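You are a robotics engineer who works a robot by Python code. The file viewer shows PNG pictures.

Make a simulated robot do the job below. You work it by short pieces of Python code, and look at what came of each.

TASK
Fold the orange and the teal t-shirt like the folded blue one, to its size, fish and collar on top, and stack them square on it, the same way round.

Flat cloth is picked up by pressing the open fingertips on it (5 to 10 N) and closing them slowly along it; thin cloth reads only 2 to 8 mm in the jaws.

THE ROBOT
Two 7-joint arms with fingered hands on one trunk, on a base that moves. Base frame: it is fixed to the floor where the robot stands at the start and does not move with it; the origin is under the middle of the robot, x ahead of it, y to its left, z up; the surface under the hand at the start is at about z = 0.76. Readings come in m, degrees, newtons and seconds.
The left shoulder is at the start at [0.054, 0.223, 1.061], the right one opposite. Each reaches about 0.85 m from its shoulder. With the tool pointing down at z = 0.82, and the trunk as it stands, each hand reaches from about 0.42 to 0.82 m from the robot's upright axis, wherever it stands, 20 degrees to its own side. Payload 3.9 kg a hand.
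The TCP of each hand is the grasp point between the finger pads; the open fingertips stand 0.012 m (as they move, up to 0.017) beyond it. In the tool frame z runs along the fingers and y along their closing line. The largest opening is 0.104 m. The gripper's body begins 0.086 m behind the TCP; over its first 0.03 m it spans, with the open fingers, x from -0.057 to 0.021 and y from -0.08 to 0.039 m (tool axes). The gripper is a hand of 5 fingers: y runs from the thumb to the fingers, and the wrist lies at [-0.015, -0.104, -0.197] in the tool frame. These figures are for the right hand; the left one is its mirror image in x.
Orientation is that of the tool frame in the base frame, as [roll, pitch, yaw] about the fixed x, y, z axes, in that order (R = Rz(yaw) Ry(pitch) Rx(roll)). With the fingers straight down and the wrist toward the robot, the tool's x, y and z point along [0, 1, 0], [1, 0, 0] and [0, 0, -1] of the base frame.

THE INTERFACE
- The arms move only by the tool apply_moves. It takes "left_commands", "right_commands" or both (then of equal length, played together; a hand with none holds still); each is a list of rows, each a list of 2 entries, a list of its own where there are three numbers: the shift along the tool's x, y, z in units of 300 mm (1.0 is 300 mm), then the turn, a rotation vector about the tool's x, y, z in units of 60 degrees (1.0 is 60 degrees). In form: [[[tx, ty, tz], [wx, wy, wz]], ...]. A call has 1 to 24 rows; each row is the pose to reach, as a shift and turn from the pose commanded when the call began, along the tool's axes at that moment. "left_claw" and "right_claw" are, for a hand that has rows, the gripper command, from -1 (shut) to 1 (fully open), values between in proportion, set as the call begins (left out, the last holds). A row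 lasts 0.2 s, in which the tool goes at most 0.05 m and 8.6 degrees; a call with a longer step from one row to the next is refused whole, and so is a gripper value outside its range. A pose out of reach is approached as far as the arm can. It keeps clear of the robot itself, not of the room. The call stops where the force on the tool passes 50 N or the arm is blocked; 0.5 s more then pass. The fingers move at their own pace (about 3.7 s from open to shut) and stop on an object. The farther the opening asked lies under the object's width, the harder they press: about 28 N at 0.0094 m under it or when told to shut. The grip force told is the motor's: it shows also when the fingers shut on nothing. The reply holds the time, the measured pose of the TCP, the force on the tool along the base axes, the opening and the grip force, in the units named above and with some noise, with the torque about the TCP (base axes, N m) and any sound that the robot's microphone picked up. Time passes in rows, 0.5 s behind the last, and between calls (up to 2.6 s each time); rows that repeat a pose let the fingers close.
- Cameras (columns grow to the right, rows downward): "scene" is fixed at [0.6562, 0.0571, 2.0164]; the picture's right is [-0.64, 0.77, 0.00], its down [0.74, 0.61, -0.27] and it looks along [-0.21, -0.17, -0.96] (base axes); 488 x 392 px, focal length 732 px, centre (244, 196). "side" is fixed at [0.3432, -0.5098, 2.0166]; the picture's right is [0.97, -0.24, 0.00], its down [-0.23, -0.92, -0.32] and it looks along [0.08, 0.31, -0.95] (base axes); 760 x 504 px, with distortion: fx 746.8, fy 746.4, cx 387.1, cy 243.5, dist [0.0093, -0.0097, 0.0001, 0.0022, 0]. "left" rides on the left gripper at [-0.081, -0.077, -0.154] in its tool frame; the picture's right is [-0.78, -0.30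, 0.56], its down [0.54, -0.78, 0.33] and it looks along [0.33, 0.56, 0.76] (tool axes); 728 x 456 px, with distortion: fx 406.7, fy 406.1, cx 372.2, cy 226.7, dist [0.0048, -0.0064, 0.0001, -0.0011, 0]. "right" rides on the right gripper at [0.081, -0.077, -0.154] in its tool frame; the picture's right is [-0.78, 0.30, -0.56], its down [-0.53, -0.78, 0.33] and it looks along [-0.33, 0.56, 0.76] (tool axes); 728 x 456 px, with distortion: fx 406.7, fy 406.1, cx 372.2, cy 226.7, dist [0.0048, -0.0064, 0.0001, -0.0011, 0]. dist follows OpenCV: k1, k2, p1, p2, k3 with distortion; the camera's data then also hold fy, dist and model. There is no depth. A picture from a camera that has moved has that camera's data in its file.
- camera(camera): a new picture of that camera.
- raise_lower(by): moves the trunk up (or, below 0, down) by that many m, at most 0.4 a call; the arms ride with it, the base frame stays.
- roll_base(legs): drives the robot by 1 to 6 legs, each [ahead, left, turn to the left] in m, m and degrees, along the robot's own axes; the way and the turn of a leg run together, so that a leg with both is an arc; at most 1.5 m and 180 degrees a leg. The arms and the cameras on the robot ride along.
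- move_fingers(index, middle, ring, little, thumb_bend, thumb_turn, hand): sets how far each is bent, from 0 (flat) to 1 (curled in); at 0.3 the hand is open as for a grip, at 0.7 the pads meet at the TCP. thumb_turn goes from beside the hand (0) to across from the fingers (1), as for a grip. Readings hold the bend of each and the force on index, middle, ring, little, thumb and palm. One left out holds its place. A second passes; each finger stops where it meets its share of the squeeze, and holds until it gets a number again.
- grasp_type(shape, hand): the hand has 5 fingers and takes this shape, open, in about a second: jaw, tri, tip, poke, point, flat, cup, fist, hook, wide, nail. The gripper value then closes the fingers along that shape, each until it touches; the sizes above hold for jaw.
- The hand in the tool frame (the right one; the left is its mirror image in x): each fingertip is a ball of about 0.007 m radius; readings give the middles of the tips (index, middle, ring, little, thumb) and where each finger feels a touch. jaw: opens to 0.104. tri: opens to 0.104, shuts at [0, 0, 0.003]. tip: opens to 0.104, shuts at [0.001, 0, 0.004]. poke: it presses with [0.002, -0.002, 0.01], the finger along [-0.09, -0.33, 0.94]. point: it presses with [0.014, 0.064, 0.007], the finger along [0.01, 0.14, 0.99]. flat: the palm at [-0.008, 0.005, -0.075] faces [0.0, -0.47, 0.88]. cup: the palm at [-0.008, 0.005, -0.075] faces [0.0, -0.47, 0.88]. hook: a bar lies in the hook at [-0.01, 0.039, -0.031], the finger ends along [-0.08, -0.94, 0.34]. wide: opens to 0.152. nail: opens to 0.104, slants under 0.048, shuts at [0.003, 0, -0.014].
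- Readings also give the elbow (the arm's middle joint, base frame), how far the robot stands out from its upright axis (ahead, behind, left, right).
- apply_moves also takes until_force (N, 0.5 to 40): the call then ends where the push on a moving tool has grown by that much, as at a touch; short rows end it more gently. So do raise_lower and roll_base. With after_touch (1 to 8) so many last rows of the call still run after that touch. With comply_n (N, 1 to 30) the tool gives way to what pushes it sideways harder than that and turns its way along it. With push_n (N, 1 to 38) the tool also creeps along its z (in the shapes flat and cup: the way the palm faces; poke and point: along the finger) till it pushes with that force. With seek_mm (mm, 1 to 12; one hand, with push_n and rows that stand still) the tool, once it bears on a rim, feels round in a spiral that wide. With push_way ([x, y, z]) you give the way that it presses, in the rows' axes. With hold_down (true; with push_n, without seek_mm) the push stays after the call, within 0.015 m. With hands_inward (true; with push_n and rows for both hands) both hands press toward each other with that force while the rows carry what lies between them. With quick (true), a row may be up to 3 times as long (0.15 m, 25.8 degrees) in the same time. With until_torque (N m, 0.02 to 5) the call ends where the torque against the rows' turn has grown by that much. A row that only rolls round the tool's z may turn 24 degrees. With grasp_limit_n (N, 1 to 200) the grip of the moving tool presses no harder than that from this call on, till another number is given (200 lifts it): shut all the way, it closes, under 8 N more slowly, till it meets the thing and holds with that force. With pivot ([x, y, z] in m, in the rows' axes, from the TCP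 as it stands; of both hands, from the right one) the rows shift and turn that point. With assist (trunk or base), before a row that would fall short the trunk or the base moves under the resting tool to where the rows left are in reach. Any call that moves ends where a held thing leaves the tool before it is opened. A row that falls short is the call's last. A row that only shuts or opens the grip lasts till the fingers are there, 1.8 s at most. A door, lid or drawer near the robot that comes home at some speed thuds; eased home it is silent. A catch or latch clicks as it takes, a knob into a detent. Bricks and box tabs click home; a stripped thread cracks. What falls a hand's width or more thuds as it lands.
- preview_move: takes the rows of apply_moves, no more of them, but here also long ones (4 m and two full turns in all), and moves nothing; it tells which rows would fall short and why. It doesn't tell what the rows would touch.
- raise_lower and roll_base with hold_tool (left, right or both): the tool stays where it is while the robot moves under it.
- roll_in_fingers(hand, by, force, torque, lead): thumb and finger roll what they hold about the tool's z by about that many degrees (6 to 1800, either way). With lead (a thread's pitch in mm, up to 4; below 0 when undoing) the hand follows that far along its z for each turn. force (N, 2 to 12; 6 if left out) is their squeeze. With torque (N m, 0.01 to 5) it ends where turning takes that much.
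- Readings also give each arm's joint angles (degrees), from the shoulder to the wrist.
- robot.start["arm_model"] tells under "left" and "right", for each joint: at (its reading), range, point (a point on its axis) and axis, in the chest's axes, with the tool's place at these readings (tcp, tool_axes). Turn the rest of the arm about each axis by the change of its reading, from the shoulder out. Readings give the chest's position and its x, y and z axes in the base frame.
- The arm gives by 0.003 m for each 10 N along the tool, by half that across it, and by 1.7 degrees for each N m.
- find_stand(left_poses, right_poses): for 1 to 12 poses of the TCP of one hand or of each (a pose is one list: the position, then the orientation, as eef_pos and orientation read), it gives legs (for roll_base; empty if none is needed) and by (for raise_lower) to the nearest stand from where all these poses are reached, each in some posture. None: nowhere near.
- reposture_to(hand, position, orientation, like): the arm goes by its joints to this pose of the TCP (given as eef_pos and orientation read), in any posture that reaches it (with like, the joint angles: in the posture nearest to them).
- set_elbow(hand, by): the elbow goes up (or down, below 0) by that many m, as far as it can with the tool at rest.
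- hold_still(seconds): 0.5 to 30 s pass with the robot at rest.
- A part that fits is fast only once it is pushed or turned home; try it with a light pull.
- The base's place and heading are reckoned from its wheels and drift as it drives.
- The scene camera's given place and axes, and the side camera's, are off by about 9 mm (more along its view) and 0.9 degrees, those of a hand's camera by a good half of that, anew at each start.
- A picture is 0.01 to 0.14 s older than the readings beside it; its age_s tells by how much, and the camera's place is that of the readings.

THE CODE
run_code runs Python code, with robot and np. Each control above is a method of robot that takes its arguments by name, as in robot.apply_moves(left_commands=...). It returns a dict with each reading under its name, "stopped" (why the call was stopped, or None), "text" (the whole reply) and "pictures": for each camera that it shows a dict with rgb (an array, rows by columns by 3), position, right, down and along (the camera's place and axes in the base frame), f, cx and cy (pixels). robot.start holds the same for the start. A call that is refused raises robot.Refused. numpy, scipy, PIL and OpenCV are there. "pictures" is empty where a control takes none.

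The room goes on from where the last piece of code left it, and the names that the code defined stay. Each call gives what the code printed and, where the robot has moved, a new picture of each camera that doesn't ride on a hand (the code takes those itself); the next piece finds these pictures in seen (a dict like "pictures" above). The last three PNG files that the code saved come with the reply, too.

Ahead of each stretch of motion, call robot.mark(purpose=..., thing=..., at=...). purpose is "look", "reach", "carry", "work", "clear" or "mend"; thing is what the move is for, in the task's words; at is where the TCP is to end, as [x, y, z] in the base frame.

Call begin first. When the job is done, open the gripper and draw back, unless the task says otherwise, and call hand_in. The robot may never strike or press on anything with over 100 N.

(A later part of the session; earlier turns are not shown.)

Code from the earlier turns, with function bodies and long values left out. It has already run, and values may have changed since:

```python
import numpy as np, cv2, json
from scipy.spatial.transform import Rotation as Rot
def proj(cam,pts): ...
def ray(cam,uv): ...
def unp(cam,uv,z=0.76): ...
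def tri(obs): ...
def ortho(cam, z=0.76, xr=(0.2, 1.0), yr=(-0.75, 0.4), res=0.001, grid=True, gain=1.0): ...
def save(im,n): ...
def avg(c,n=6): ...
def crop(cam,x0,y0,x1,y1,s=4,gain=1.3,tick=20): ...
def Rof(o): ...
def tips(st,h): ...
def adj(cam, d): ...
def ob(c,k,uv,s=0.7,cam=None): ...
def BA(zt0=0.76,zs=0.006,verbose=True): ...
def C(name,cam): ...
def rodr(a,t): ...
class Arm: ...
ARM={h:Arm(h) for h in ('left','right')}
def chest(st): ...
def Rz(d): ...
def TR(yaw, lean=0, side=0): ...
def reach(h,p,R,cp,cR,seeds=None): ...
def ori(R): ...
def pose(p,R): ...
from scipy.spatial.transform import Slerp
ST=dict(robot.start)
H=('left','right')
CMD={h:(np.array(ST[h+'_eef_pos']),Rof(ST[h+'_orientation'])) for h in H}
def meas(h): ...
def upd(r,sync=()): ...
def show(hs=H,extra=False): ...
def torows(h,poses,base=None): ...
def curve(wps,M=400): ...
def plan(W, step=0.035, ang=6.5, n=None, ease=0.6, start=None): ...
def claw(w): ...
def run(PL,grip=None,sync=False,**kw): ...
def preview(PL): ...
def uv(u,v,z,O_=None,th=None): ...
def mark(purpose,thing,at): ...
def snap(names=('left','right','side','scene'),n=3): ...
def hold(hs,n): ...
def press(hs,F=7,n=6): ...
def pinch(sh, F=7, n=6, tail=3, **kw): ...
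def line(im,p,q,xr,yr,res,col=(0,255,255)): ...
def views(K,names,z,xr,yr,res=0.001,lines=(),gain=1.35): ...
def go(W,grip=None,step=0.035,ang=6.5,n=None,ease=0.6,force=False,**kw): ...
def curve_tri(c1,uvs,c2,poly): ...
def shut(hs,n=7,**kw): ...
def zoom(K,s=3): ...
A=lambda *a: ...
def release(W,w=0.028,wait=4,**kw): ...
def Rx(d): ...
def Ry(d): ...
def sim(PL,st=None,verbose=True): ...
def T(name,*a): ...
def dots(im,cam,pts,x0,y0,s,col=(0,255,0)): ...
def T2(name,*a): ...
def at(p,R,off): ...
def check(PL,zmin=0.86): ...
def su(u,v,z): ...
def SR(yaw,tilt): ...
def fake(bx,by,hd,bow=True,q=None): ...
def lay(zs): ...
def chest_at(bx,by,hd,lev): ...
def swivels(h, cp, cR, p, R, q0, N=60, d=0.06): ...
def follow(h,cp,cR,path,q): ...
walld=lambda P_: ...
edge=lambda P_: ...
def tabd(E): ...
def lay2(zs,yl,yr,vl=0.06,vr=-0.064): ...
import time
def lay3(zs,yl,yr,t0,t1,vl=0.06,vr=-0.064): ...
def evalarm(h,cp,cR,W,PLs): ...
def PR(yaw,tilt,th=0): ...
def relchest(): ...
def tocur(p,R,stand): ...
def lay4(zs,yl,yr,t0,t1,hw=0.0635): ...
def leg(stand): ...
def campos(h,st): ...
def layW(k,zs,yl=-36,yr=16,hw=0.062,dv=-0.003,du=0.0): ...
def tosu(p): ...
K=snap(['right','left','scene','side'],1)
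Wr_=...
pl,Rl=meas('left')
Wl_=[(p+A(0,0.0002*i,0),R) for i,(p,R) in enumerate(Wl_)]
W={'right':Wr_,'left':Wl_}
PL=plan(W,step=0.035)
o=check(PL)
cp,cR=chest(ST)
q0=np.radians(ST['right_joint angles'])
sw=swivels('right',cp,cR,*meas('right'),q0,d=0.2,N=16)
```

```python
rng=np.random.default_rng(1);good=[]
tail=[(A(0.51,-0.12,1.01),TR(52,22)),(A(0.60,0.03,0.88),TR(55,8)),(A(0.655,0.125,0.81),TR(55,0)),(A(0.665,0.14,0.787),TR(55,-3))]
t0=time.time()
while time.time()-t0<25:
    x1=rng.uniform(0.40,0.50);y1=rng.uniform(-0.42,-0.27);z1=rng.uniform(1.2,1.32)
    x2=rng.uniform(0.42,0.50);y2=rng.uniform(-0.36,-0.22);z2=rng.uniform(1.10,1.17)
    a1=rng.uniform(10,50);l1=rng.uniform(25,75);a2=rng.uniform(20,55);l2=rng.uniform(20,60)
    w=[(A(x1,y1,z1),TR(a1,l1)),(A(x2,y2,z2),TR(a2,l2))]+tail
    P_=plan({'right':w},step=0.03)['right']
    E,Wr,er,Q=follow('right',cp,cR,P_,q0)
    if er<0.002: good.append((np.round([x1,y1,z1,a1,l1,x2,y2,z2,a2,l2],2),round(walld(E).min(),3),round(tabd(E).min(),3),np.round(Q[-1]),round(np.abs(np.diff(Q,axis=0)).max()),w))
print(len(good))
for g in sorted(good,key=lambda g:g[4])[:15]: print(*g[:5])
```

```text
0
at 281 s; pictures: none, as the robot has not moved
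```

```python
for p,R in[(A(0.42,-0.32,1.28),TR(44,45)),(A(0.41,-0.31,1.25),TR(46,42)),(A(0.42,-0.30,1.30),TR(42,50))]:
    sw=swivels('right',cp,cR,p,R,np.radians([85,62,-3,105,97,-78,3]),d=0.25,N=6)
    print(p)
    for q,e in sw:
        pts=[];Es=[];tz=[]
        for s in np.linspace(0,1,15):
            pp,RR,ps,ax=ARM['right'].fk(q0+(q-q0)*s);pts.append(cp+cR@pp);Es.append(cp+cR@ps[3])
        pts=np.array(pts);Es=np.array(Es);lin=np.linspace(pts[0],pts[-1],15)
        P_=plan({'right':[(A(0.43,-0.26,1.15),TR(50,35))]+tail},step=0.03,start={'right':(p,R)})['right']
        E,Wr,er,Q=follow('right',cp,cR,P_,q)
        print('  ',np.round(np.degrees(q)),np.round(e,2),'dev %.3f'%np.linalg.norm(pts-lin,axis=1).max(),'mid',np.round(pts[7],2),'wall %.3f'%walld(Es).min(),'| lay er %.3f wall %.3f tab %.3f'%(er,walld(E).min(),tabd(E).min()),np.round(Q[-1]))
```

```text
[ 0.42 -0.32  1.28]
   [ 83.  63.  -1.  96. 106. -84.  -4.] [ 0.2  -0.49  1.05] dev 0.087 mid [ 0.4  -0.37  1.3 ] wall 0.111 | lay er 0.003 wall 0.156 tab 0.172 [ 87. -20. -52.   9.  65. -56. -34.]
   [ 84.  56.   6.  96.  99. -92.  -3.] [ 0.23 -0.47  1.05] dev 0.094 mid [ 0.39 -0.38  1.3 ] wall 0.111 | lay er 0.003 wall 0.182 tab 0.151 [ 87. -20. -48.   9.  61. -56. -34.]
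   [  85.   49.   11.   96.   93. -100.   -2.] [ 0.26 -0.45  1.04] dev 0.103 mid [ 0.39 -0.39  1.29] wall 0.111 | lay er 0.003 wall 0.211 tab 0.131 [ 86. -20. -45.  10.  58. -57. -33.]
   [  88.   41.   17.   96.   86. -108.   -2.] [ 0.29 -0.42  1.05] dev 0.114 mid [ 0.38 -0.39  1.29] wall 0.111 | lay er 0.003 wall 0.242 tab 0.115 [ 86. -20. -43.  10.  56. -57. -33.]
   [ 84.  70.  -9.  96. 112. -77.  -7.] [ 0.17 -0.51  1.06] dev 0.081 mid [ 0.4  -0.37  1.3 ] wall 0.110 | lay er 0.003 wall 0.132 tab 0.194 [ 88. -20. -57.   8.  70. -55. -34.]
   [ 89.  75. -18.  96. 117. -72.  -9.] [ 0.14 -0.52  1.08] dev 0.079 mid [ 0.4  -0.37  1.31] wall 0.110 | lay er 0.003 wall 0.117 tab 0.216 [ 88. -20. -62.   8.  76. -55. -34.]
   [ 95.  79. -28.  96. 122. -69. -11.] [ 0.13 -0.52  1.09] dev 0.081 mid [ 0.4  -0.37  1.31] wall 0.110 | lay er 0.003 wall 0.115 tab 0.236 [ 88. -20. -68.   7.  82. -54. -34.]
   [103.  81. -39.  96. 124. -66. -13.] [ 0.12 -0.52  1.09] dev 0.084 mid [ 0.4  -0.37  1.31] wall 0.109 | lay er 0.003 wall 0.114 tab 0.253 [ 89. -20. -74.   7.  88. -54. -34.]
   [112.  82. -49.  96. 127. -65. -14.] [ 0.11 -0.53  1.1 ] dev 0.089 mid [ 0.4  -0.38  1.3 ] wall 0.109 | lay er 0.003 wall 0.114 tab 0.263 [ 89. -20. -80.   7.  94. -54. -34.]
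   [122.  83. -60.  96. 128. -63. -15.] [ 0.1  -0.53  1.1 ] dev 0.094 mid [ 0.4  -0.38  1.3 ] wall 0.109 | lay er 0.003 wall 0.114 tab 0.268 [ 90. -20. -86.   7. 101. -53. -34.]
[ 0.41 -0.31  1.25]
   [ 76.  65.   3. 101. 109. -84.  -5.] [ 0.19 -0.5   1.04] dev 0.074 mid [ 0.39 -0.36  1.29] wall 0.111 | lay er 0.003 wall 0.153 tab 0.172 [ 87. -20. -52.   9.  65. -56. -34.]
   [ 77.  57.   8. 101. 102. -92.  -2.] [ 0.22 -0.48  1.03] dev 0.083 mid [ 0.39 -0.36  1.28] wall 0.111 | lay er 0.003 wall 0.177 tab 0.152 [ 87. -20. -48.   9.  61. -56. -34.]
   [  80.   50.   13.  101.   96. -100.   -1.] [ 0.26 -0.45  1.02] dev 0.092 mid [ 0.38 -0.37  1.28] wall 0.111 | lay er 0.003 wall 0.206 tab 0.133 [ 86. -20. -45.  10.  58. -56. -33.]
   [  83.   42.   18.  101.   90. -109.   -1.] [ 0.29 -0.42  1.03] dev 0.102 mid [ 0.38 -0.38  1.27] wall 0.111 | lay er 0.003 wall 0.238 tab 0.117 [ 86. -20. -43.  10.  56. -57. -33.]
   [ 76.  72.  -4. 101. 115. -77.  -8.] [ 0.15 -0.51  1.05] dev 0.068 mid [ 0.4  -0.35  1.29] wall 0.111 | lay er 0.003 wall 0.133 tab 0.191 [ 87. -20. -56.   8.  70. -55. -34.]
   [ 79.  78. -12. 101. 121. -71. -11.] [ 0.13 -0.52  1.07] dev 0.065 mid [ 0.4  -0.35  1.29] wall 0.110 | lay er 0.003 wall 0.118 tab 0.209 [ 88. -20. -60.   8.  74. -55. -34.]
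   [ 86.  82. -22. 101. 125. -68. -13.] [ 0.11 -0.53  1.08] dev 0.067 mid [ 0.4  -0.35  1.29] wall 0.110 | lay er 0.003 wall 0.115 tab 0.227 [ 88. -20. -65.   8.  79. -55. -34.]
   [ 94.  84. -33. 101. 127. -66. -15.] [ 0.1  -0.53  1.09] dev 0.071 mid [ 0.4  -0.36  1.29] wall 0.110 | lay er 0.003 wall 0.114 tab 0.243 [ 89. -20. -70.   7.  84. -54. -34.]
   [103.  85. -43. 101. 129. -65. -16.] [ 0.09 -0.53  1.09] dev 0.076 mid [ 0.4  -0.36  1.29] wall 0.109 | lay er 0.003 wall 0.114 tab 0.258 [ 89. -20. -76.   7.  90. -54. -34.]
   [113.  86. -54. 101. 130. -64. -16.] [ 0.09 -0.53  1.09] dev 0.082 mid [ 0.4  -0.37  1.29] wall 0.109 | lay er 0.003 wall 0.113 tab 0.264 [ 89. -20. -82.   7.  96. -53. -34.]
[ 0.42 -0.3   1.3 ]
   [ 83.  62.  -0. 101. 102. -79.   1.] [ 0.21 -0.49  1.05] dev 0.088 mid [ 0.4  -0.36  1.3 ] wall 0.111 | lay er 0.003 wall 0.160 tab 0.170 [ 87. -20. -51.   9.  65. -56. -34.]
   [ 84.  54.   6. 101.  96. -87.   2.] [ 0.24 -0.47  1.05] dev 0.095 mid [ 0.39 -0.37  1.3 ] wall 0.111 | lay er 0.003 wall 0.187 tab 0.150 [ 87. -20. -48.   9.  61. -56. -34.]
   [ 86.  47.  12. 101.  89. -96.   2.] [ 0.27 -0.44  1.04] dev 0.105 mid [ 0.39 -0.38  1.29] wall 0.111 | lay er 0.003 wall 0.218 tab 0.131 [ 86. -20. -45.  10.  58. -57. -33.]
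   [  89.   39.   17.  101.   83. -104.    2.] [ 0.3  -0.41  1.05] dev 0.115 mid [ 0.39 -0.38  1.29] wall 0.111 | lay er 0.003 wall 0.251 tab 0.115 [ 86. -20. -43.  10.  56. -57. -33.]
   [ 84.  69.  -8. 101. 108. -72.  -1.] [ 0.17 -0.51  1.06] dev 0.082 mid [ 0.4  -0.36  1.31] wall 0.111 | lay er 0.003 wall 0.135 tab 0.191 [ 87. -20. -56.   8.  70. -55. -34.]
   [ 88.  75. -16. 101. 114. -66.  -4.] [ 0.15 -0.52  1.07] dev 0.079 mid [ 0.4  -0.36  1.31] wall 0.110 | lay er 0.003 wall 0.117 tab 0.212 [ 88. -20. -61.   8.  75. -55. -34.]
   [ 95.  78. -26. 101. 118. -62.  -6.] [ 0.13 -0.52  1.09] dev 0.081 mid [ 0.4  -0.36  1.31] wall 0.110 | lay er 0.003 wall 0.115 tab 0.233 [ 88. -20. -67.   7.  81. -54. -34.]
   [103.  81. -37. 101. 121. -60.  -7.] [ 0.12 -0.52  1.09] dev 0.084 mid [ 0.4  -0.36  1.31] wall 0.110 | lay er 0.003 wall 0.114 tab 0.251 [ 89. -20. -73.   7.  87. -54. -34.]
   [112.  82. -47. 101. 123. -58.  -9.] [ 0.11 -0.53  1.1 ] dev 0.089 mid [ 0.4  -0.37  1.31] wall 0.109 | lay er 0.003 wall 0.114 tab 0.262 [ 89. -20. -79.   7.  93. -54. -34.]
   [121.  83. -58. 101. 125. -57. -10.] [ 0.1  -0.53  1.1 ] dev 0.094 mid [ 0.4  -0.37  1.31] wall 0.109 | lay er 0.003 wall 0.113 tab 0.267 [ 90. -20. -85.   7. 100. -53. -34.]
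at 281 s; pictures: none, as the robot has not moved
```

```python
good=[];tail=[(A(0.505,-0.13,1.01),TR(52,24)),(A(0.585,0.01,0.885),TR(54,14)),(A(0.635,0.10,0.815),TR(55,7)),(A(0.645,0.115,0.787),TR(55,5))]
t0=time.time();n=0
while time.time()-t0<20:
    n+=1
    x1=rng.uniform(0.40,0.50);y1=rng.uniform(-0.42,-0.27);z1=rng.uniform(1.2,1.32)
    x2=rng.uniform(0.42,0.50);y2=rng.uniform(-0.36,-0.22);z2=rng.uniform(1.10,1.17)
    a1=rng.uniform(10,50);l1=rng.uniform(25,75);a2=rng.uniform(20,55);l2=rng.uniform(20,60)
    w=[(A(x1,y1,z1),TR(a1,l1)),(A(x2,y2,z2),TR(a2,l2))]+tail
    P_=plan({'right':w},step=0.03)['right']
    E,Wr,er,Q=follow('right',cp,cR,P_,q0)
    if er<0.002: good.append((np.round([x1,y1,z1,a1,l1,x2,y2,z2,a2,l2],2),round(walld(E).min(),3),round(tabd(E).min(),3),np.round(Q[-1]),round(np.abs(np.diff(Q,axis=0)).max()),w))
print(n,len(good))
for g in sorted(good,key=lambda g:g[4])[:15]: print(*g[:5])
```

```text
270 92
[ 0.4  -0.41  1.27 24.42 60.19  0.47 -0.34  1.13 34.69 35.38] 0.111 0.17 [ 74.  -0. -57.  51.  61. -57. -16.] 8
[ 0.4  -0.38  1.27 23.53 28.8   0.47 -0.32  1.13 42.45 41.61] 0.111 0.174 [ 74.   0. -58.  51.  62. -56. -16.] 8
[ 0.41 -0.29  1.24 35.97 49.75  0.48 -0.34  1.13 44.12 51.01] 0.111 0.168 [ 74.  -0. -56.  51.  60. -57. -16.] 9
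[ 0.42 -0.3   1.24 15.73 37.74  0.43 -0.27  1.12 42.   31.72] 0.11 0.185 [ 76.   1. -61.  51.  65. -55. -15.] 9
[ 0.41 -0.36  1.23 34.38 74.26  0.5  -0.25  1.1  38.33 55.58] 0.111 0.167 [ 73.  -1. -55.  51.  60. -57. -16.] 9
[ 0.44 -0.39  1.21 27.73 51.38  0.48 -0.32  1.12 34.57 58.23] 0.112 0.163 [ 73.  -1. -54.  51.  59. -58. -17.] 9
[ 0.4  -0.36  1.21 31.54 41.13  0.45 -0.32  1.13 28.05 46.5 ] 0.111 0.159 [ 73.  -1. -53.  51.  58. -58. -17.] 9
[ 0.41 -0.34  1.2  27.53 45.5   0.43 -0.32  1.13 22.51 56.12] 0.112 0.151 [ 72.  -2. -51.  51.  56. -59. -18.] 9
[ 0.4  -0.38  1.23 21.72 54.73  0.47 -0.27  1.15 24.22 50.58] 0.111 0.162 [ 73.  -1. -54.  51.  59. -58. -17.] 10
[ 0.42 -0.41  1.22 30.76 57.81  0.43 -0.29  1.15 50.93 51.23] 0.111 0.178 [ 75.   0. -59.  51.  63. -56. -15.] 10
[ 0.46 -0.37  1.22 25.48 40.68  0.44 -0.3   1.12 52.36 39.9 ] 0.111 0.179 [ 75.   0. -59.  51.  63. -56. -15.] 10
[ 0.4  -0.28  1.21 33.89 52.46  0.48 -0.34  1.1  46.04 54.46] 0.111 0.153 [ 72.  -2. -51.  51.  56. -59. -18.] 11
[ 0.46 -0.41  1.27 26.74 40.97  0.46 -0.36  1.11 24.65 44.67] 0.111 0.166 [ 73.  -1. -55.  51.  60. -57. -16.] 11
[ 0.41 -0.42  1.3  26.28 30.27  0.45 -0.36  1.1  32.33 47.46] 0.112 0.145 [ 71.  -2. -48.  51.  54. -60. -18.] 11
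[ 0.45 -0.39  1.21 17.95 50.54  0.46 -0.23  1.11 53.18 38.06] 0.111 0.173 [ 74.  -0. -57.  51.  61. -56. -16.] 11
at 281 s; pictures: none, as the robot has not moved
```

```python
Wr_=[(A(0.41,-0.33,1.29),TR(25,48)),(A(0.405,-0.33,1.22),TR(24,45)),(A(0.44,-0.27,1.13),TR(30,40)),(A(0.505,-0.135,1.01),TR(44,26))]+tail[1:]
W={'right':Wr_,'left':Wl_}
PL=plan(W,step=0.035);o=check(PL);print(walld(o['right'][0]).min(),len(PL['left']),np.round(o['right'][2][::3]));t=preview(PL)['text'];print(t[:300])
if 'every row is in reach' in t and o['right'][2][-1][1]<30:
    mark('work','teal t-shirt',Wr_[-1][0])
    go(W,step=0.035);show(H,True)
    K=snap(['right','left','scene','side'],2)
    save(np.clip(np.hstack([K['left']['rgb'],K['right']['rgb']])*1.4,0,255).astype(np.uint8),'c.png')
    save(views(K,['scene','side'],0.775,(0.25,0.85),(-0.42,0.3),0.001,gain=1.6),'b.png')
```

```text
right elbow min z 0.912 min y -0.531 end [ 0.348 -0.175  0.939] wrist end [0.609 0.037 0.934] minz 0.934 q [ 72.  -2. -51.  51.  56. -59. -17.] err 0.0001
left elbow min z 0.997 min y 0.464 end [0.215 0.513 1.001] wrist end [0.484 0.432 1.129] minz 1.127 q [ 71.  57. -30.  87. 101. -88. -36.] err 0.0002
0.11051456348719213 32 [[ 18. 112.  33.  98. 143. -41. -15.]
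 [ 34. 104.  22. 103. 128. -46.  -5.]
 [ 55.  77.  18. 116.  95. -71.  12.]
 [ 44.  64.  26. 123.  89. -77.  10.]
 [ 44.  61.  11. 127.  84. -71.  10.]
 [ 53.  53. -12. 124.  76. -70.   9.]
 [ 59.  41. -27. 116.  68. -71.   5.]
 [ 62.  30. -37. 104.  61. -70.  -0.]
 [ 65.  19. -45.  87.  59. -67.  -6.]
 [ 69.   8. -49.  71.  56. -64. -11.]
 [ 71.   0. -51.  55.  56. -60. -16.]]
every row is in reach
left fingertips at the last pose, as now bent (base frame): [[0.526, 0.32, 0.99], [0.54, 0.329, 0.99], [0.555, 0.336, 0.993], [0.568, 0.345, 1.006], [0.509, 0.362, 0.983]]
right fingertips at the last pose, as now bent (base frame): [[0.642, 0.123, 0.782], [0.656, 0.114, 0.783]
t=289.2 stopped: None
  l [0.5201, 0.3427, 0.9897] [169.7, -0.2, 29.9] F [-0.1, 0.7, -0.3] w 0.0304 g 0.1 elb [0.213, 0.514, 0.999]
    ff [0.1, 0.0, 0.0, 0.0, 0.0, 0.0] tips [[-0.0061, 0.0217, 0.0036], [0.0111, 0.0224, 0.0041], [0.0264, 0.0221, 0.0021], [0.0428, 0.0239, -0.0116], [-0.0001, -0.0236, 0.0031]] q [69.8, 57.0, -28.3, 87.4, 100.8, -87.9, -35.7]
  r [0.6449, 0.1147, 0.7861] [175.0, 0.1, 145.0] F [-0.6, -0.8, 0.3] w 0.0 g 7.7 elb [0.347, -0.179, 0.937]
    ff [0.0, 0.1, 0.1, 0.0, 0.1, 0.0] tips [[0.0071, 0.005, 0.0054], [-0.0097, 0.0056, 0.0036], [-0.0283, 0.0005, -0.0001], [-0.0418, 0.0017, -0.0118], [-0.0007, -0.0077, 0.0029]] q [71.4, -1.0, -51.2, 52.4, 55.9, -59.4, -16.8]
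at 289 s; pictures: scene, side, c.png, b.png
```

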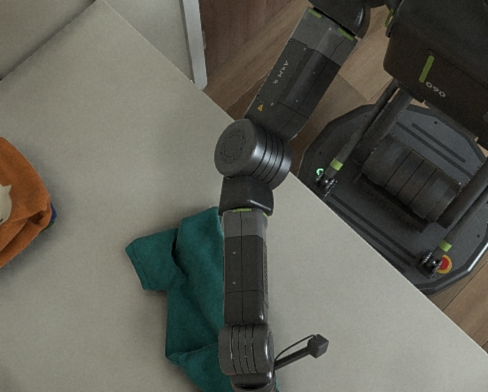

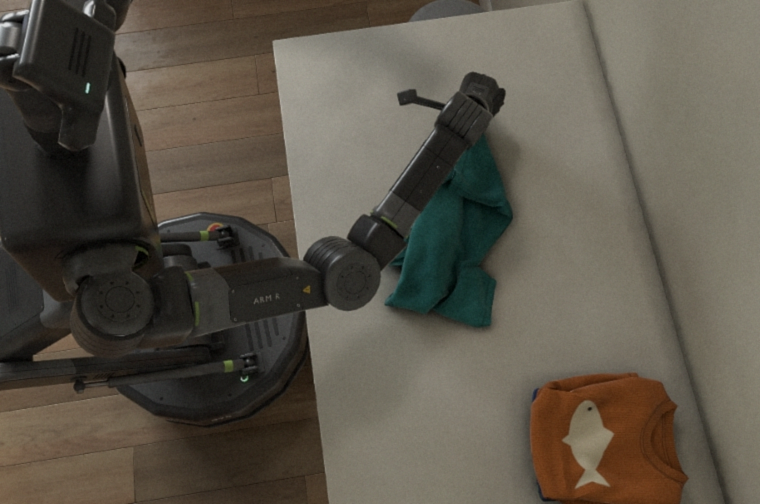

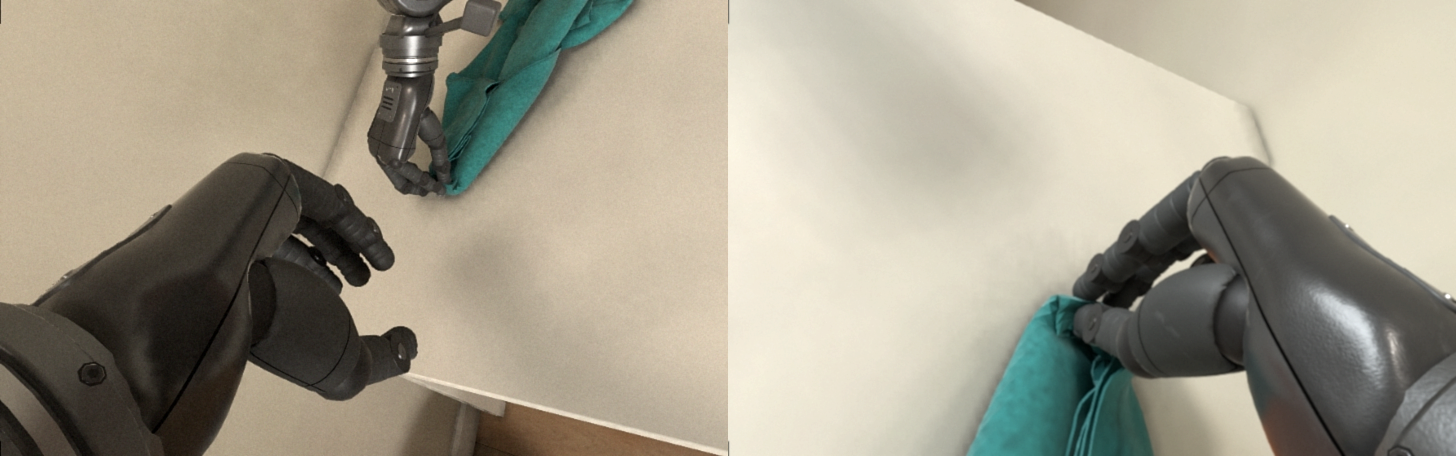

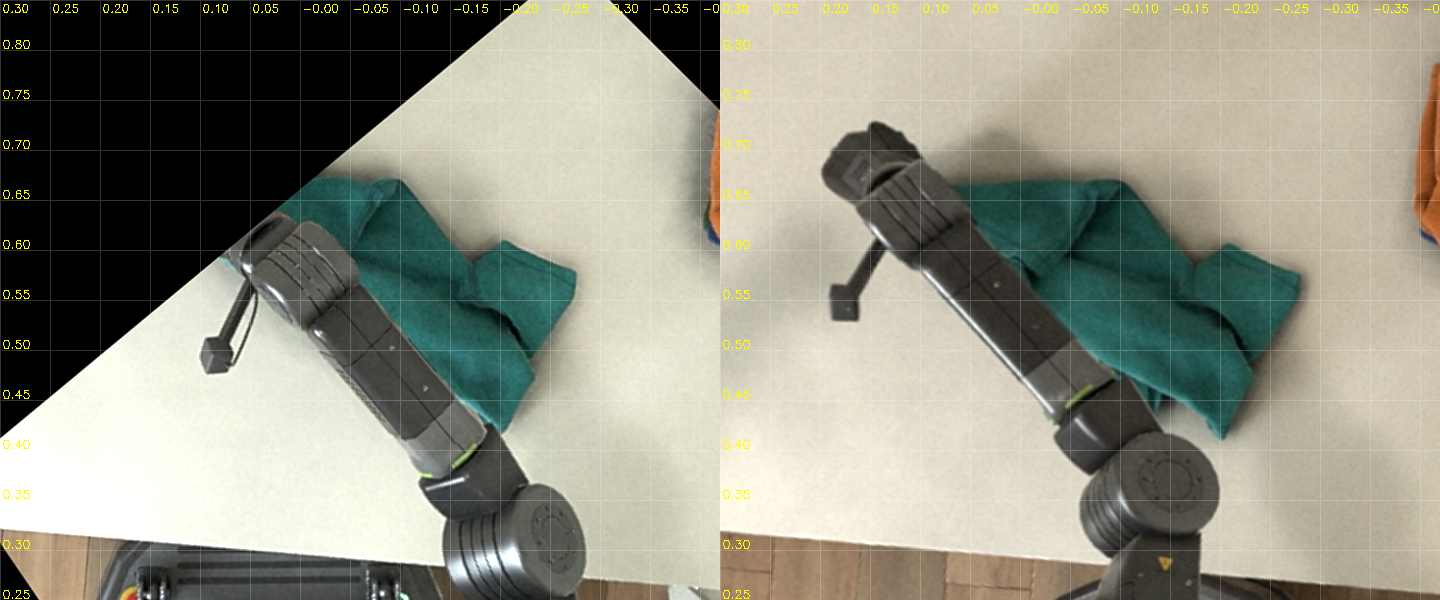

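```python
W={'right':[(A(0.652,0.125,0.83),TR(55,8)),(A(0.66,0.04,0.89),TR(42,8)),(A(0.665,-0.10,0.90),TR(22,5)),(A(0.66,-0.13,0.89),TR(20,5))],
   'left':[(A(0.522,0.338,0.989),TR(-60,10)),(A(0.55,0.29,0.965),TR(-55,8)),(A(0.60,0.20,0.92),TR(-45,5)),(A(0.61,0.18,0.91),TR(-42,5))]}
PL=plan(W,step=0.035);o=check(PL)
mark('clear','teal t-shirt',W['right'][-1][0])
release(W,w={'right':0.028,'left':0.026},wait=4,step=0.035);show(H,True)
K=snap(['right','left','scene','side'],3)
save(np.clip(np.hstack([K['left']['rgb'],K['right']['rgb']])*1.3,0,255).astype(np.uint8),'c.png')
save(views(K,['left','right'],0.775,(0.4,0.76),(-0.3,0.18),0.0006,gain=1.6),'b.png')
```

```text
right elbow min z 0.942 min y -0.338 end [ 0.322 -0.338  0.95 ] wrist end [ 0.586 -0.173  1.037] minz 0.944 q [ 71.  28. -42.  82.  46. -76.  16.] err 0.0000
left elbow min z 0.969 min y 0.424 end [0.301 0.424 0.969] wrist end [0.557 0.248 1.057] minz 1.057 q [ 74.  35. -46.  87.  69. -75.  -4.] err 0.0001
t=294.4 stopped: None
  l [0.61, 0.1807, 0.9103] [174.9, 0.3, 48.0] F [-0.2, 0.4, 0.0] w 0.0253 g 0.0 elb [0.298, 0.424, 0.971]
    ff [0.0, 0.1, 0.1, 0.1, 0.0, 0.0] tips [[-0.0053, 0.02, 0.0036], [0.0112, 0.0208, 0.0045], [0.0259, 0.0206, 0.0012], [0.0425, 0.0221, -0.012], [0.0002, -0.0212, 0.0025]] q [73.6, 35.5, -45.4, 86.9, 69.7, -74.7, -4.5]
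  r [0.6595, -0.1315, 0.8887] [175.0, -0.2, 109.9] F [-0.4, -0.2, -0.1] w 0.0253 g 0.1 elb [0.321, -0.348, 0.956]
    ff [0.0, 0.0, 0.0, 0.0, 0.0, 0.0] tips [[0.0062, 0.0214, 0.0043], [-0.0111, 0.0209, 0.0042], [-0.028, 0.0218, 0.0012], [-0.0427, 0.0234, -0.0121], [0.0003, -0.0214, 0.0035]] q [72.1, 29.1, -45.1, 83.0, 48.1, -75.4, 17.6]
at 294 s; pictures: scene, side, c.png, b.png
```

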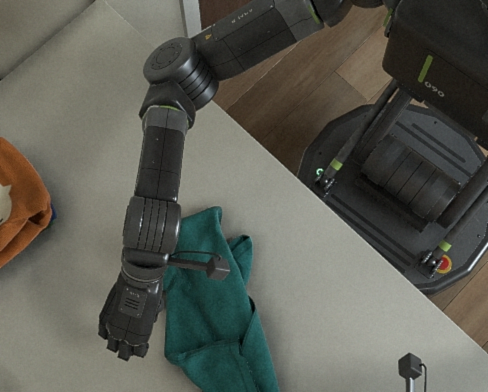

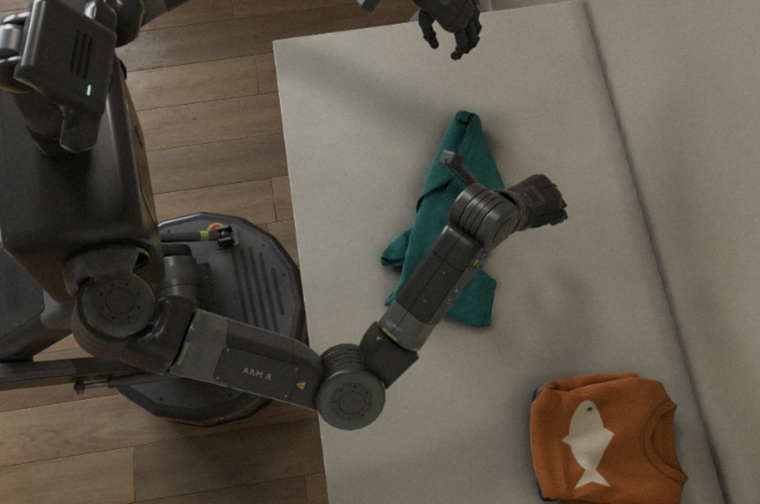

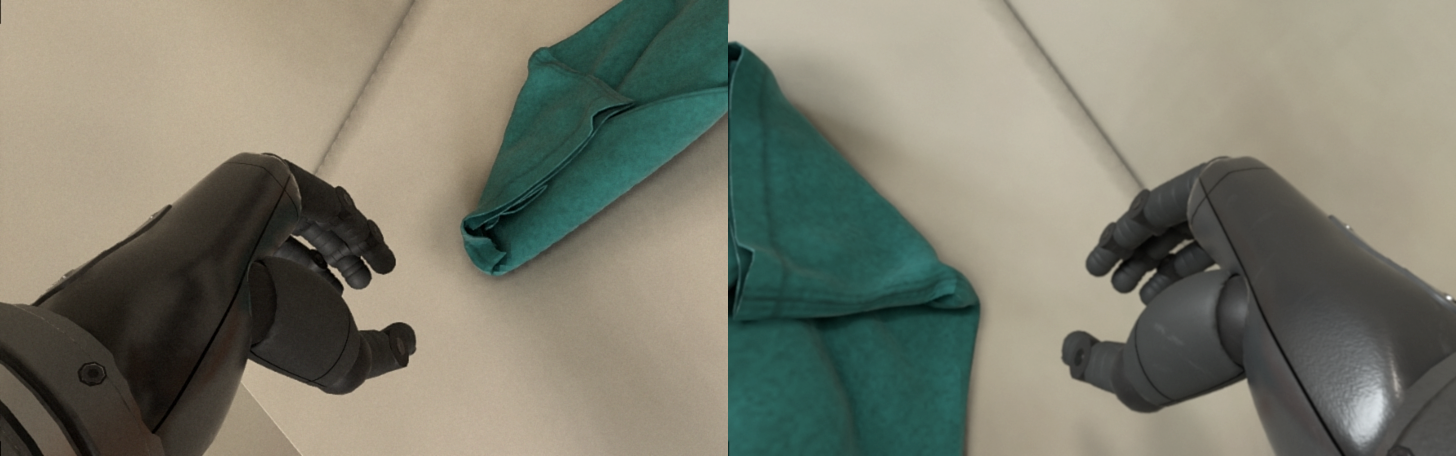

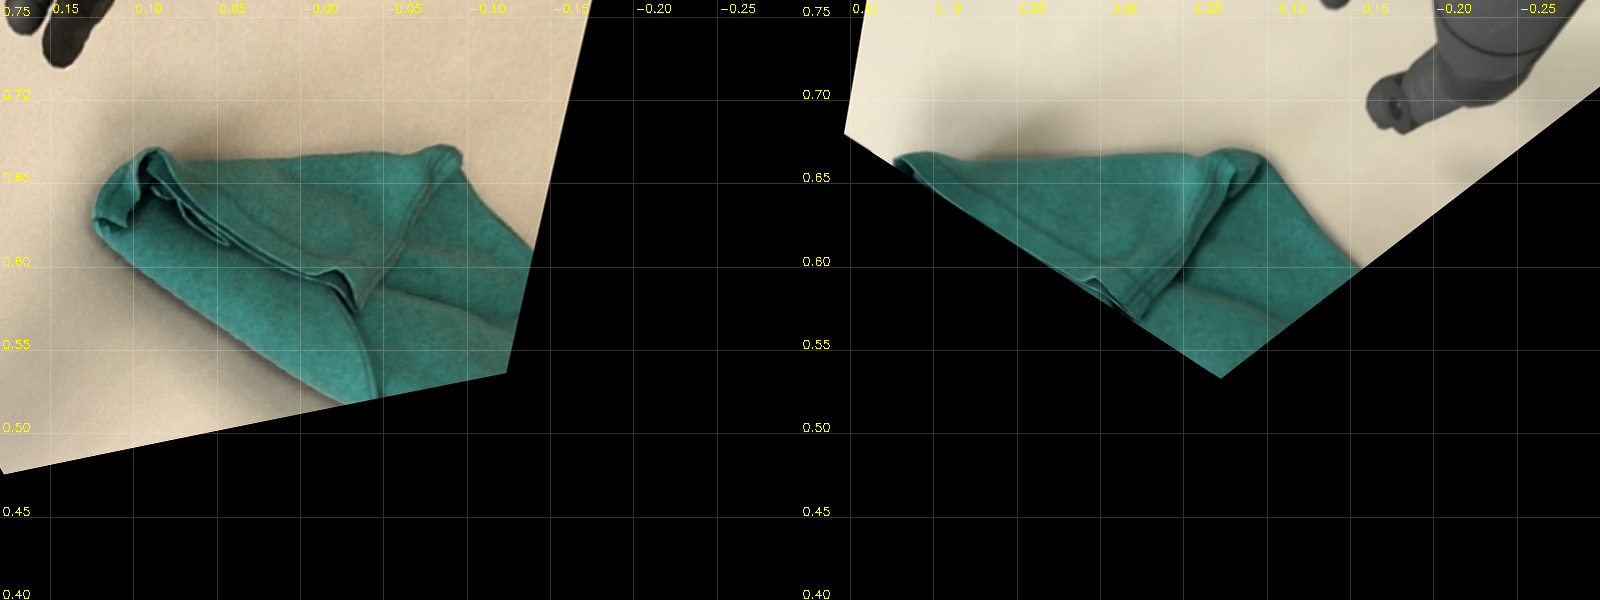

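```python
K1=K
save(crop(K['left'],440,20,728,290,s=5,gain=1.9),'a.png')
save(crop(K['right'],0,150,290,400,s=5,gain=2.0),'c.png')
save(np.hstack([crop(K['scene'],150,195,290,392,s=5,gain=2.2),crop(K['side'],370,100,520,297,s=5,gain=2.2)]),'b.png')
```

```text
at 294 s; pictures: a.png, c.png, b.png
```

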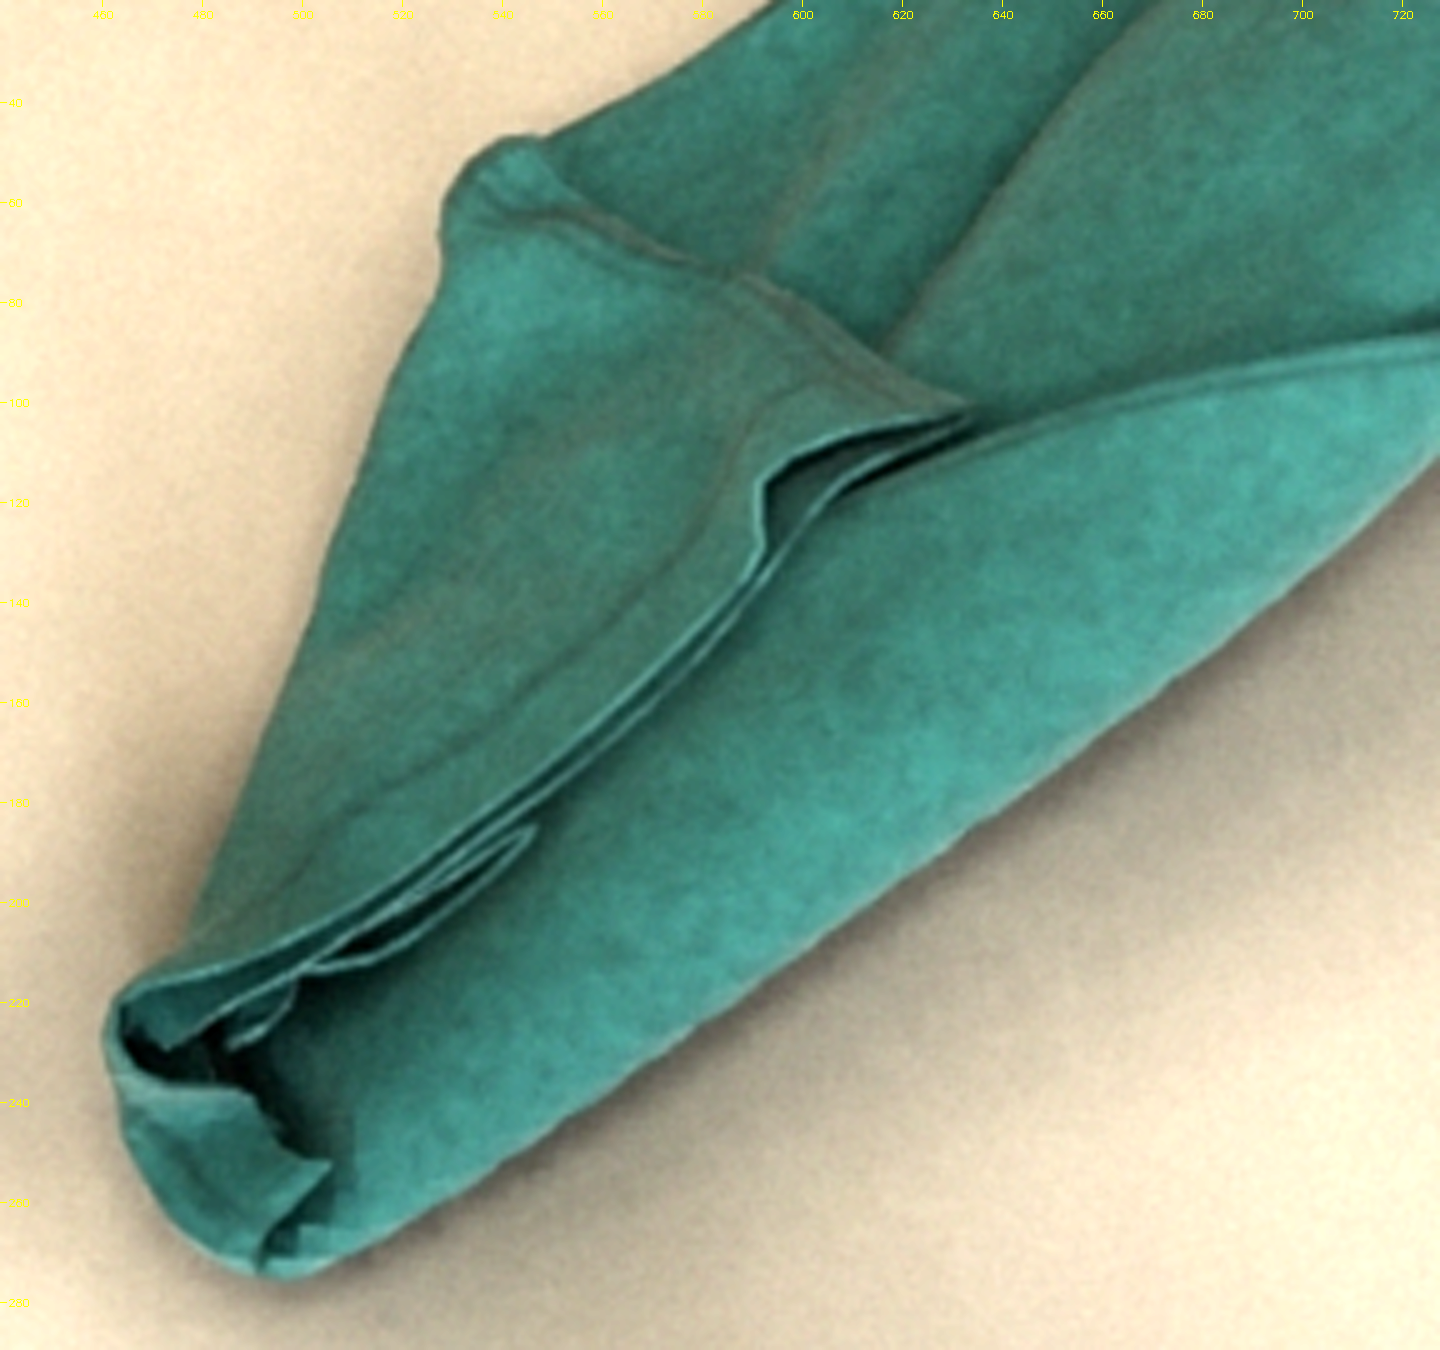

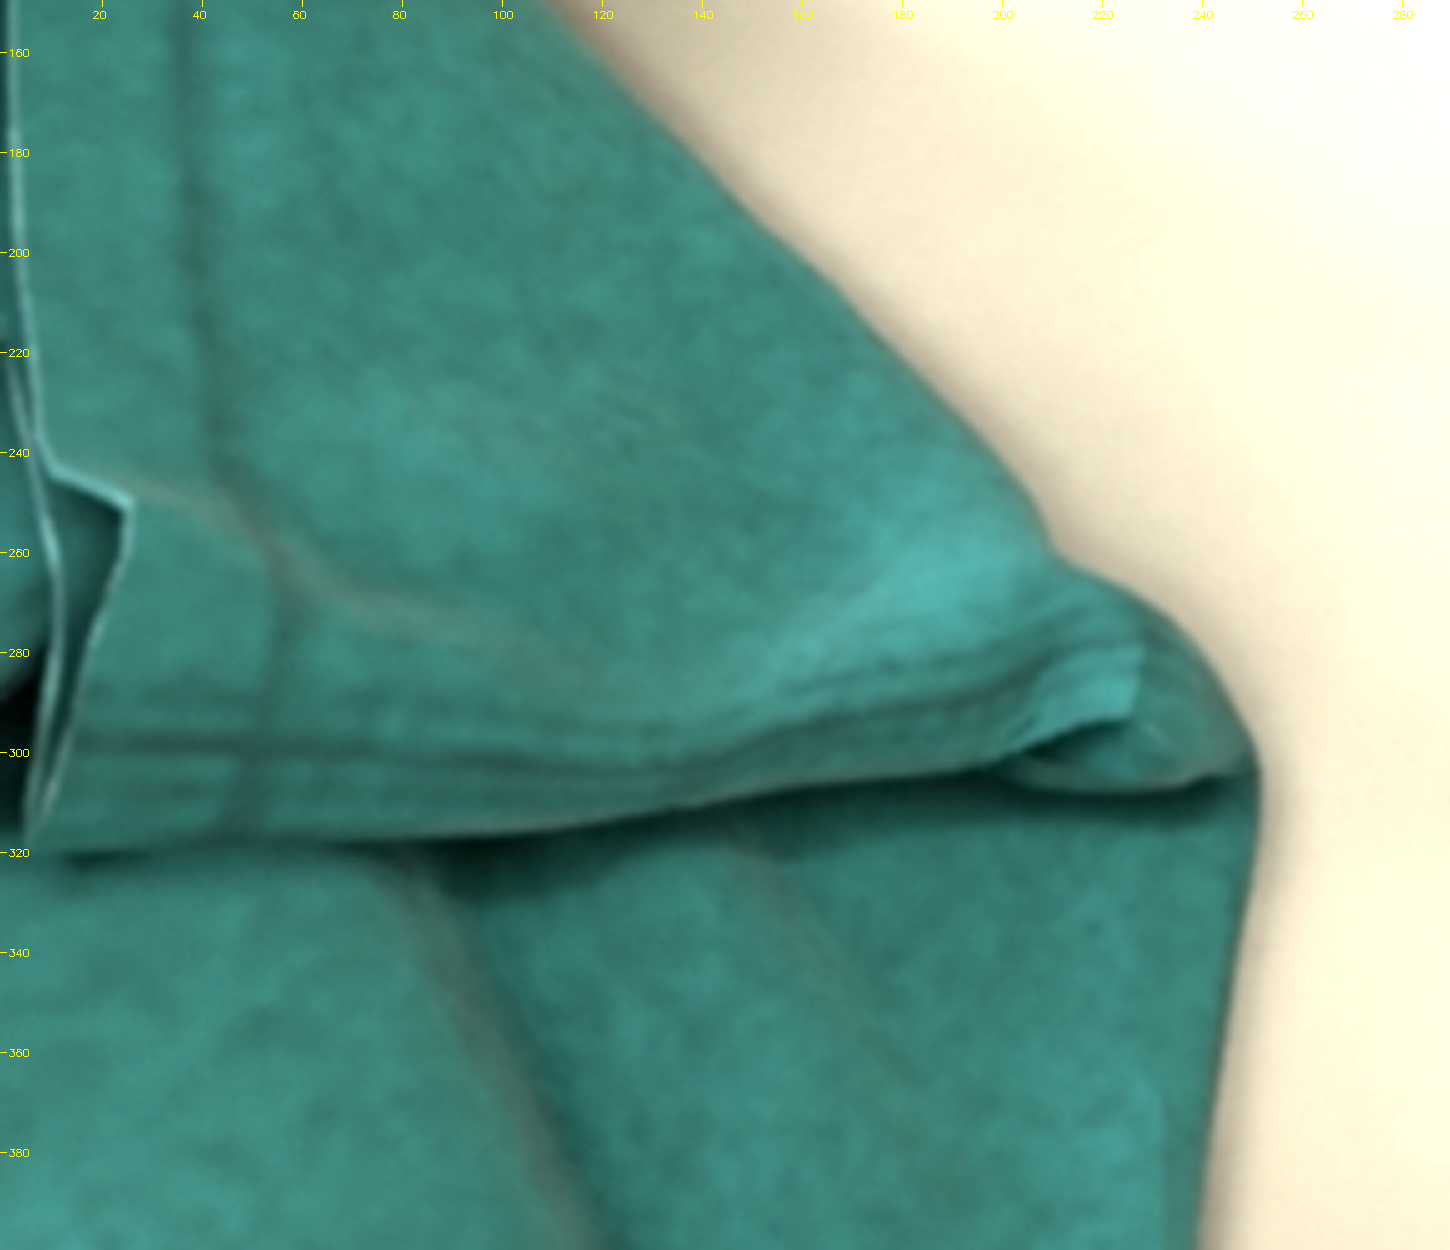

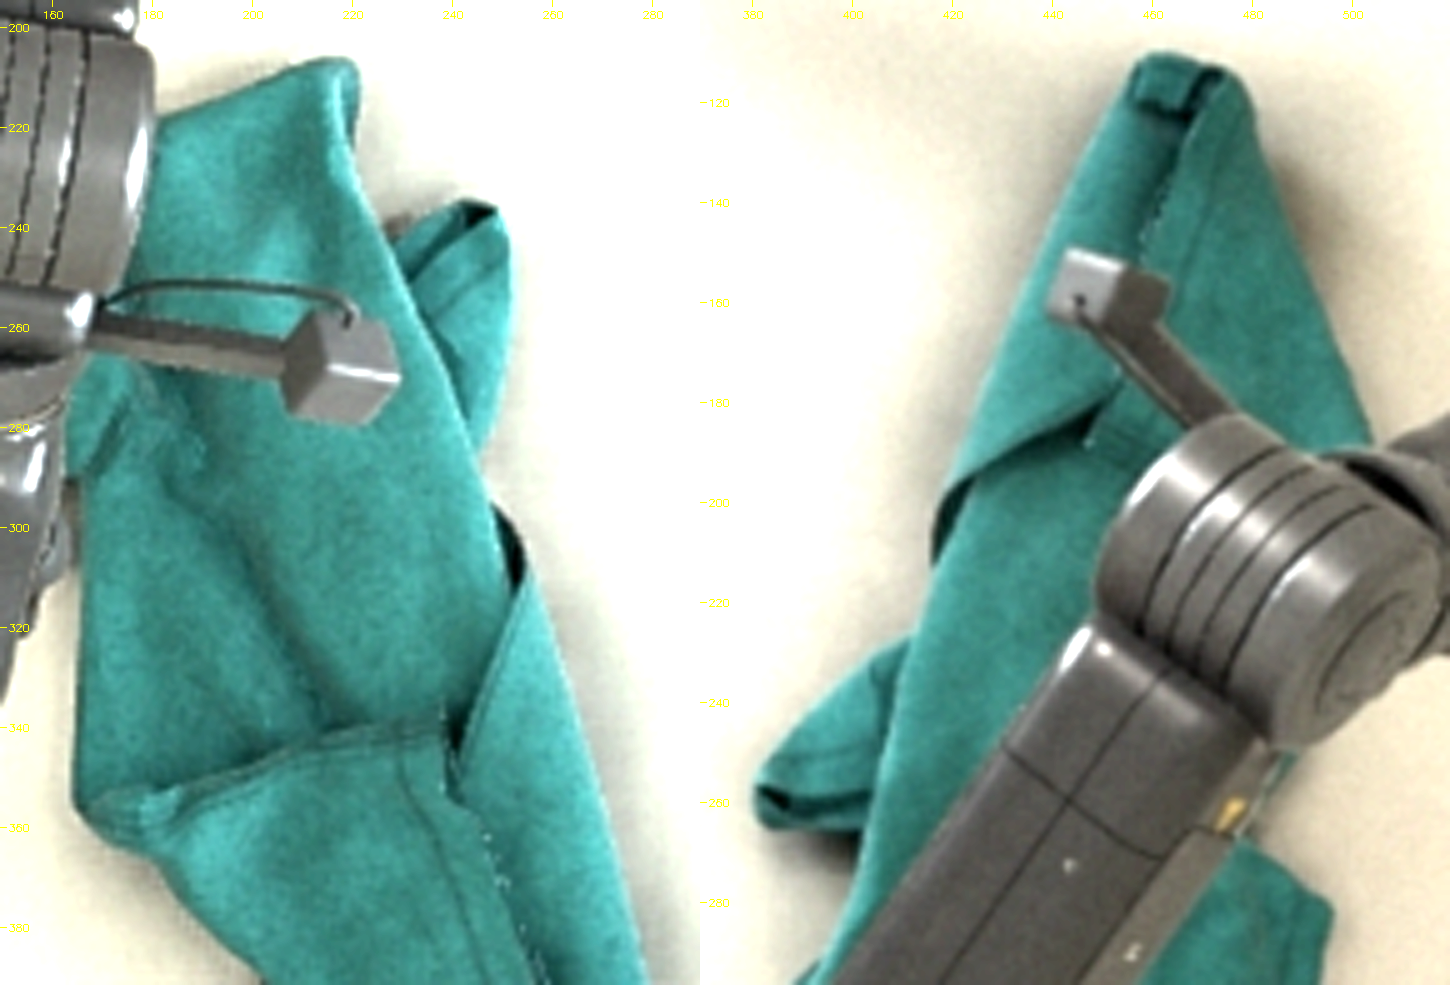

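```python
pB=T2('B',(K['left'],(634,101)),(K['right'],(6,319)),(K['scene'],(238,337)),(K['side'],(446.5,189)))
T2('Bpeak',(K['left'],(592,117)),(K['right'],(25,250)),(K['side'],(453,174)))
T2('Bstitch',(K['left'],(613,90)),(K['right'],(48,317)),(K['scene'],(229,339)))
T2('farbump',(K['left'],(540,50)),(K['right'],(228,280)),(K['scene'],(173,357)))
pA=T2('A',(K['left'],(505,253)),(K['side'],(457,119)))
T2('A2',(K['left'],(488,239)),(K['side'],(466,122)))
T2('Atipnear',(K['left'],(490,273)),(K['side'],(457,113)))
T2('Atipfar',(K['left'],(462,224)),(K['side'],(474,114)))
T2('nearflap',(K['left'],(728,86)),(K['side'],(424,194)),(K['scene'],(251,316)))
```

```text
B [ 0.5686 -0.026   0.7866] [array([2. , 0.6]), array([ 4.7, -0.1]), array([ 0.3, -0.4]), array([ 0.3, -0.8])]
Bpeak [ 0.5882 -0.0048  0.7973] [array([2.7, 0.2]), array([-2.7,  3.9]), array([ 1.8, -1.2])]
Bstitch [ 0.582  -0.0346  0.7899] [array([ 5.4, -0.7]), array([ 5.7, -5.1]), array([0.1, 0.3])]
farbump [ 0.6605 -0.0821  0.7869] [array([-2.3,  0.4]), array([7.4, 6. ]), array([3.5, 0.9])]
A [0.6239 0.1062 0.7782] [array([-1.5, -0.1]), array([-0.5,  0.4])]
A2 [0.6404 0.0977 0.777 ] [array([0.9, 0. ]), array([ 0.3, -0.3])]
Atipnear [0.6307 0.1228 0.771 ] [array([1.1, 0.1]), array([ 0.4, -0.3])]
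Atipfar [0.653  0.098  0.8013] [array([ 0.8, -0. ]), array([ 0.3, -0.2])]
nearflap [ 0.5245 -0.0308  0.7936] [array([-12.1,   1.5]), array([-0.3,  0.7]), array([ 1.9, -2.3])]
at 294 s; pictures: none, as the robot has not moved
```

```python
dh=Rz(52)@A(1,0,0);ds=Rz(-33)@A(1,0,0)
gB=A(0.5675,-0.026,0)+0.021*dh+0.016*ds;print(gB)
W={'right':[(gB+A(0.025,-0.035,0.86),TR(42,3)),(gB+A(0,0,0.82),TR(52)),(gB+A(0,0,0.7915),TR(52))]}
PL=plan(W,step=0.025);check(PL)
mark('reach','teal t-shirt',gB+A(0,0,0.7915))
go(W,step=0.025);show(['right'],True)
K=snap(['right','left'],2)
save(np.hstack([crop(K['left'],440,0,728,290,s=3,gain=1.9),crop(K['right'],220,150,510,440,s=3,gain=1.9)]),'a.png')
```

```text
[ 0.59384762 -0.018166    0.        ]
right elbow min z 0.915 min y -0.343 end [ 0.321 -0.305  0.915] wrist end [ 0.562 -0.084  0.945] minz 0.945 q [ 66.  21. -52.  81.  60. -70.  -8.] err 0.0002
t=296.7 stopped: None
  r [0.594, -0.0186, 0.791] [179.9, 0.0, 141.9] F [-0.1, -0.2, 0.0] w 0.0253 g 0.1 elb [0.319, -0.305, 0.913]
    ff [0.0, 0.0, 0.0, 0.1, 0.0, 0.0] tips [[0.0062, 0.0214, 0.0043], [-0.0111, 0.0209, 0.0042], [-0.028, 0.0218, 0.0012], [-0.0427, 0.0234, -0.0121], [0.0003, -0.0214, 0.0035]] q [65.1, 21.3, -51.2, 81.3, 59.0, -70.0, -7.4]
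at 297 s; pictures: scene, side, a.png
```

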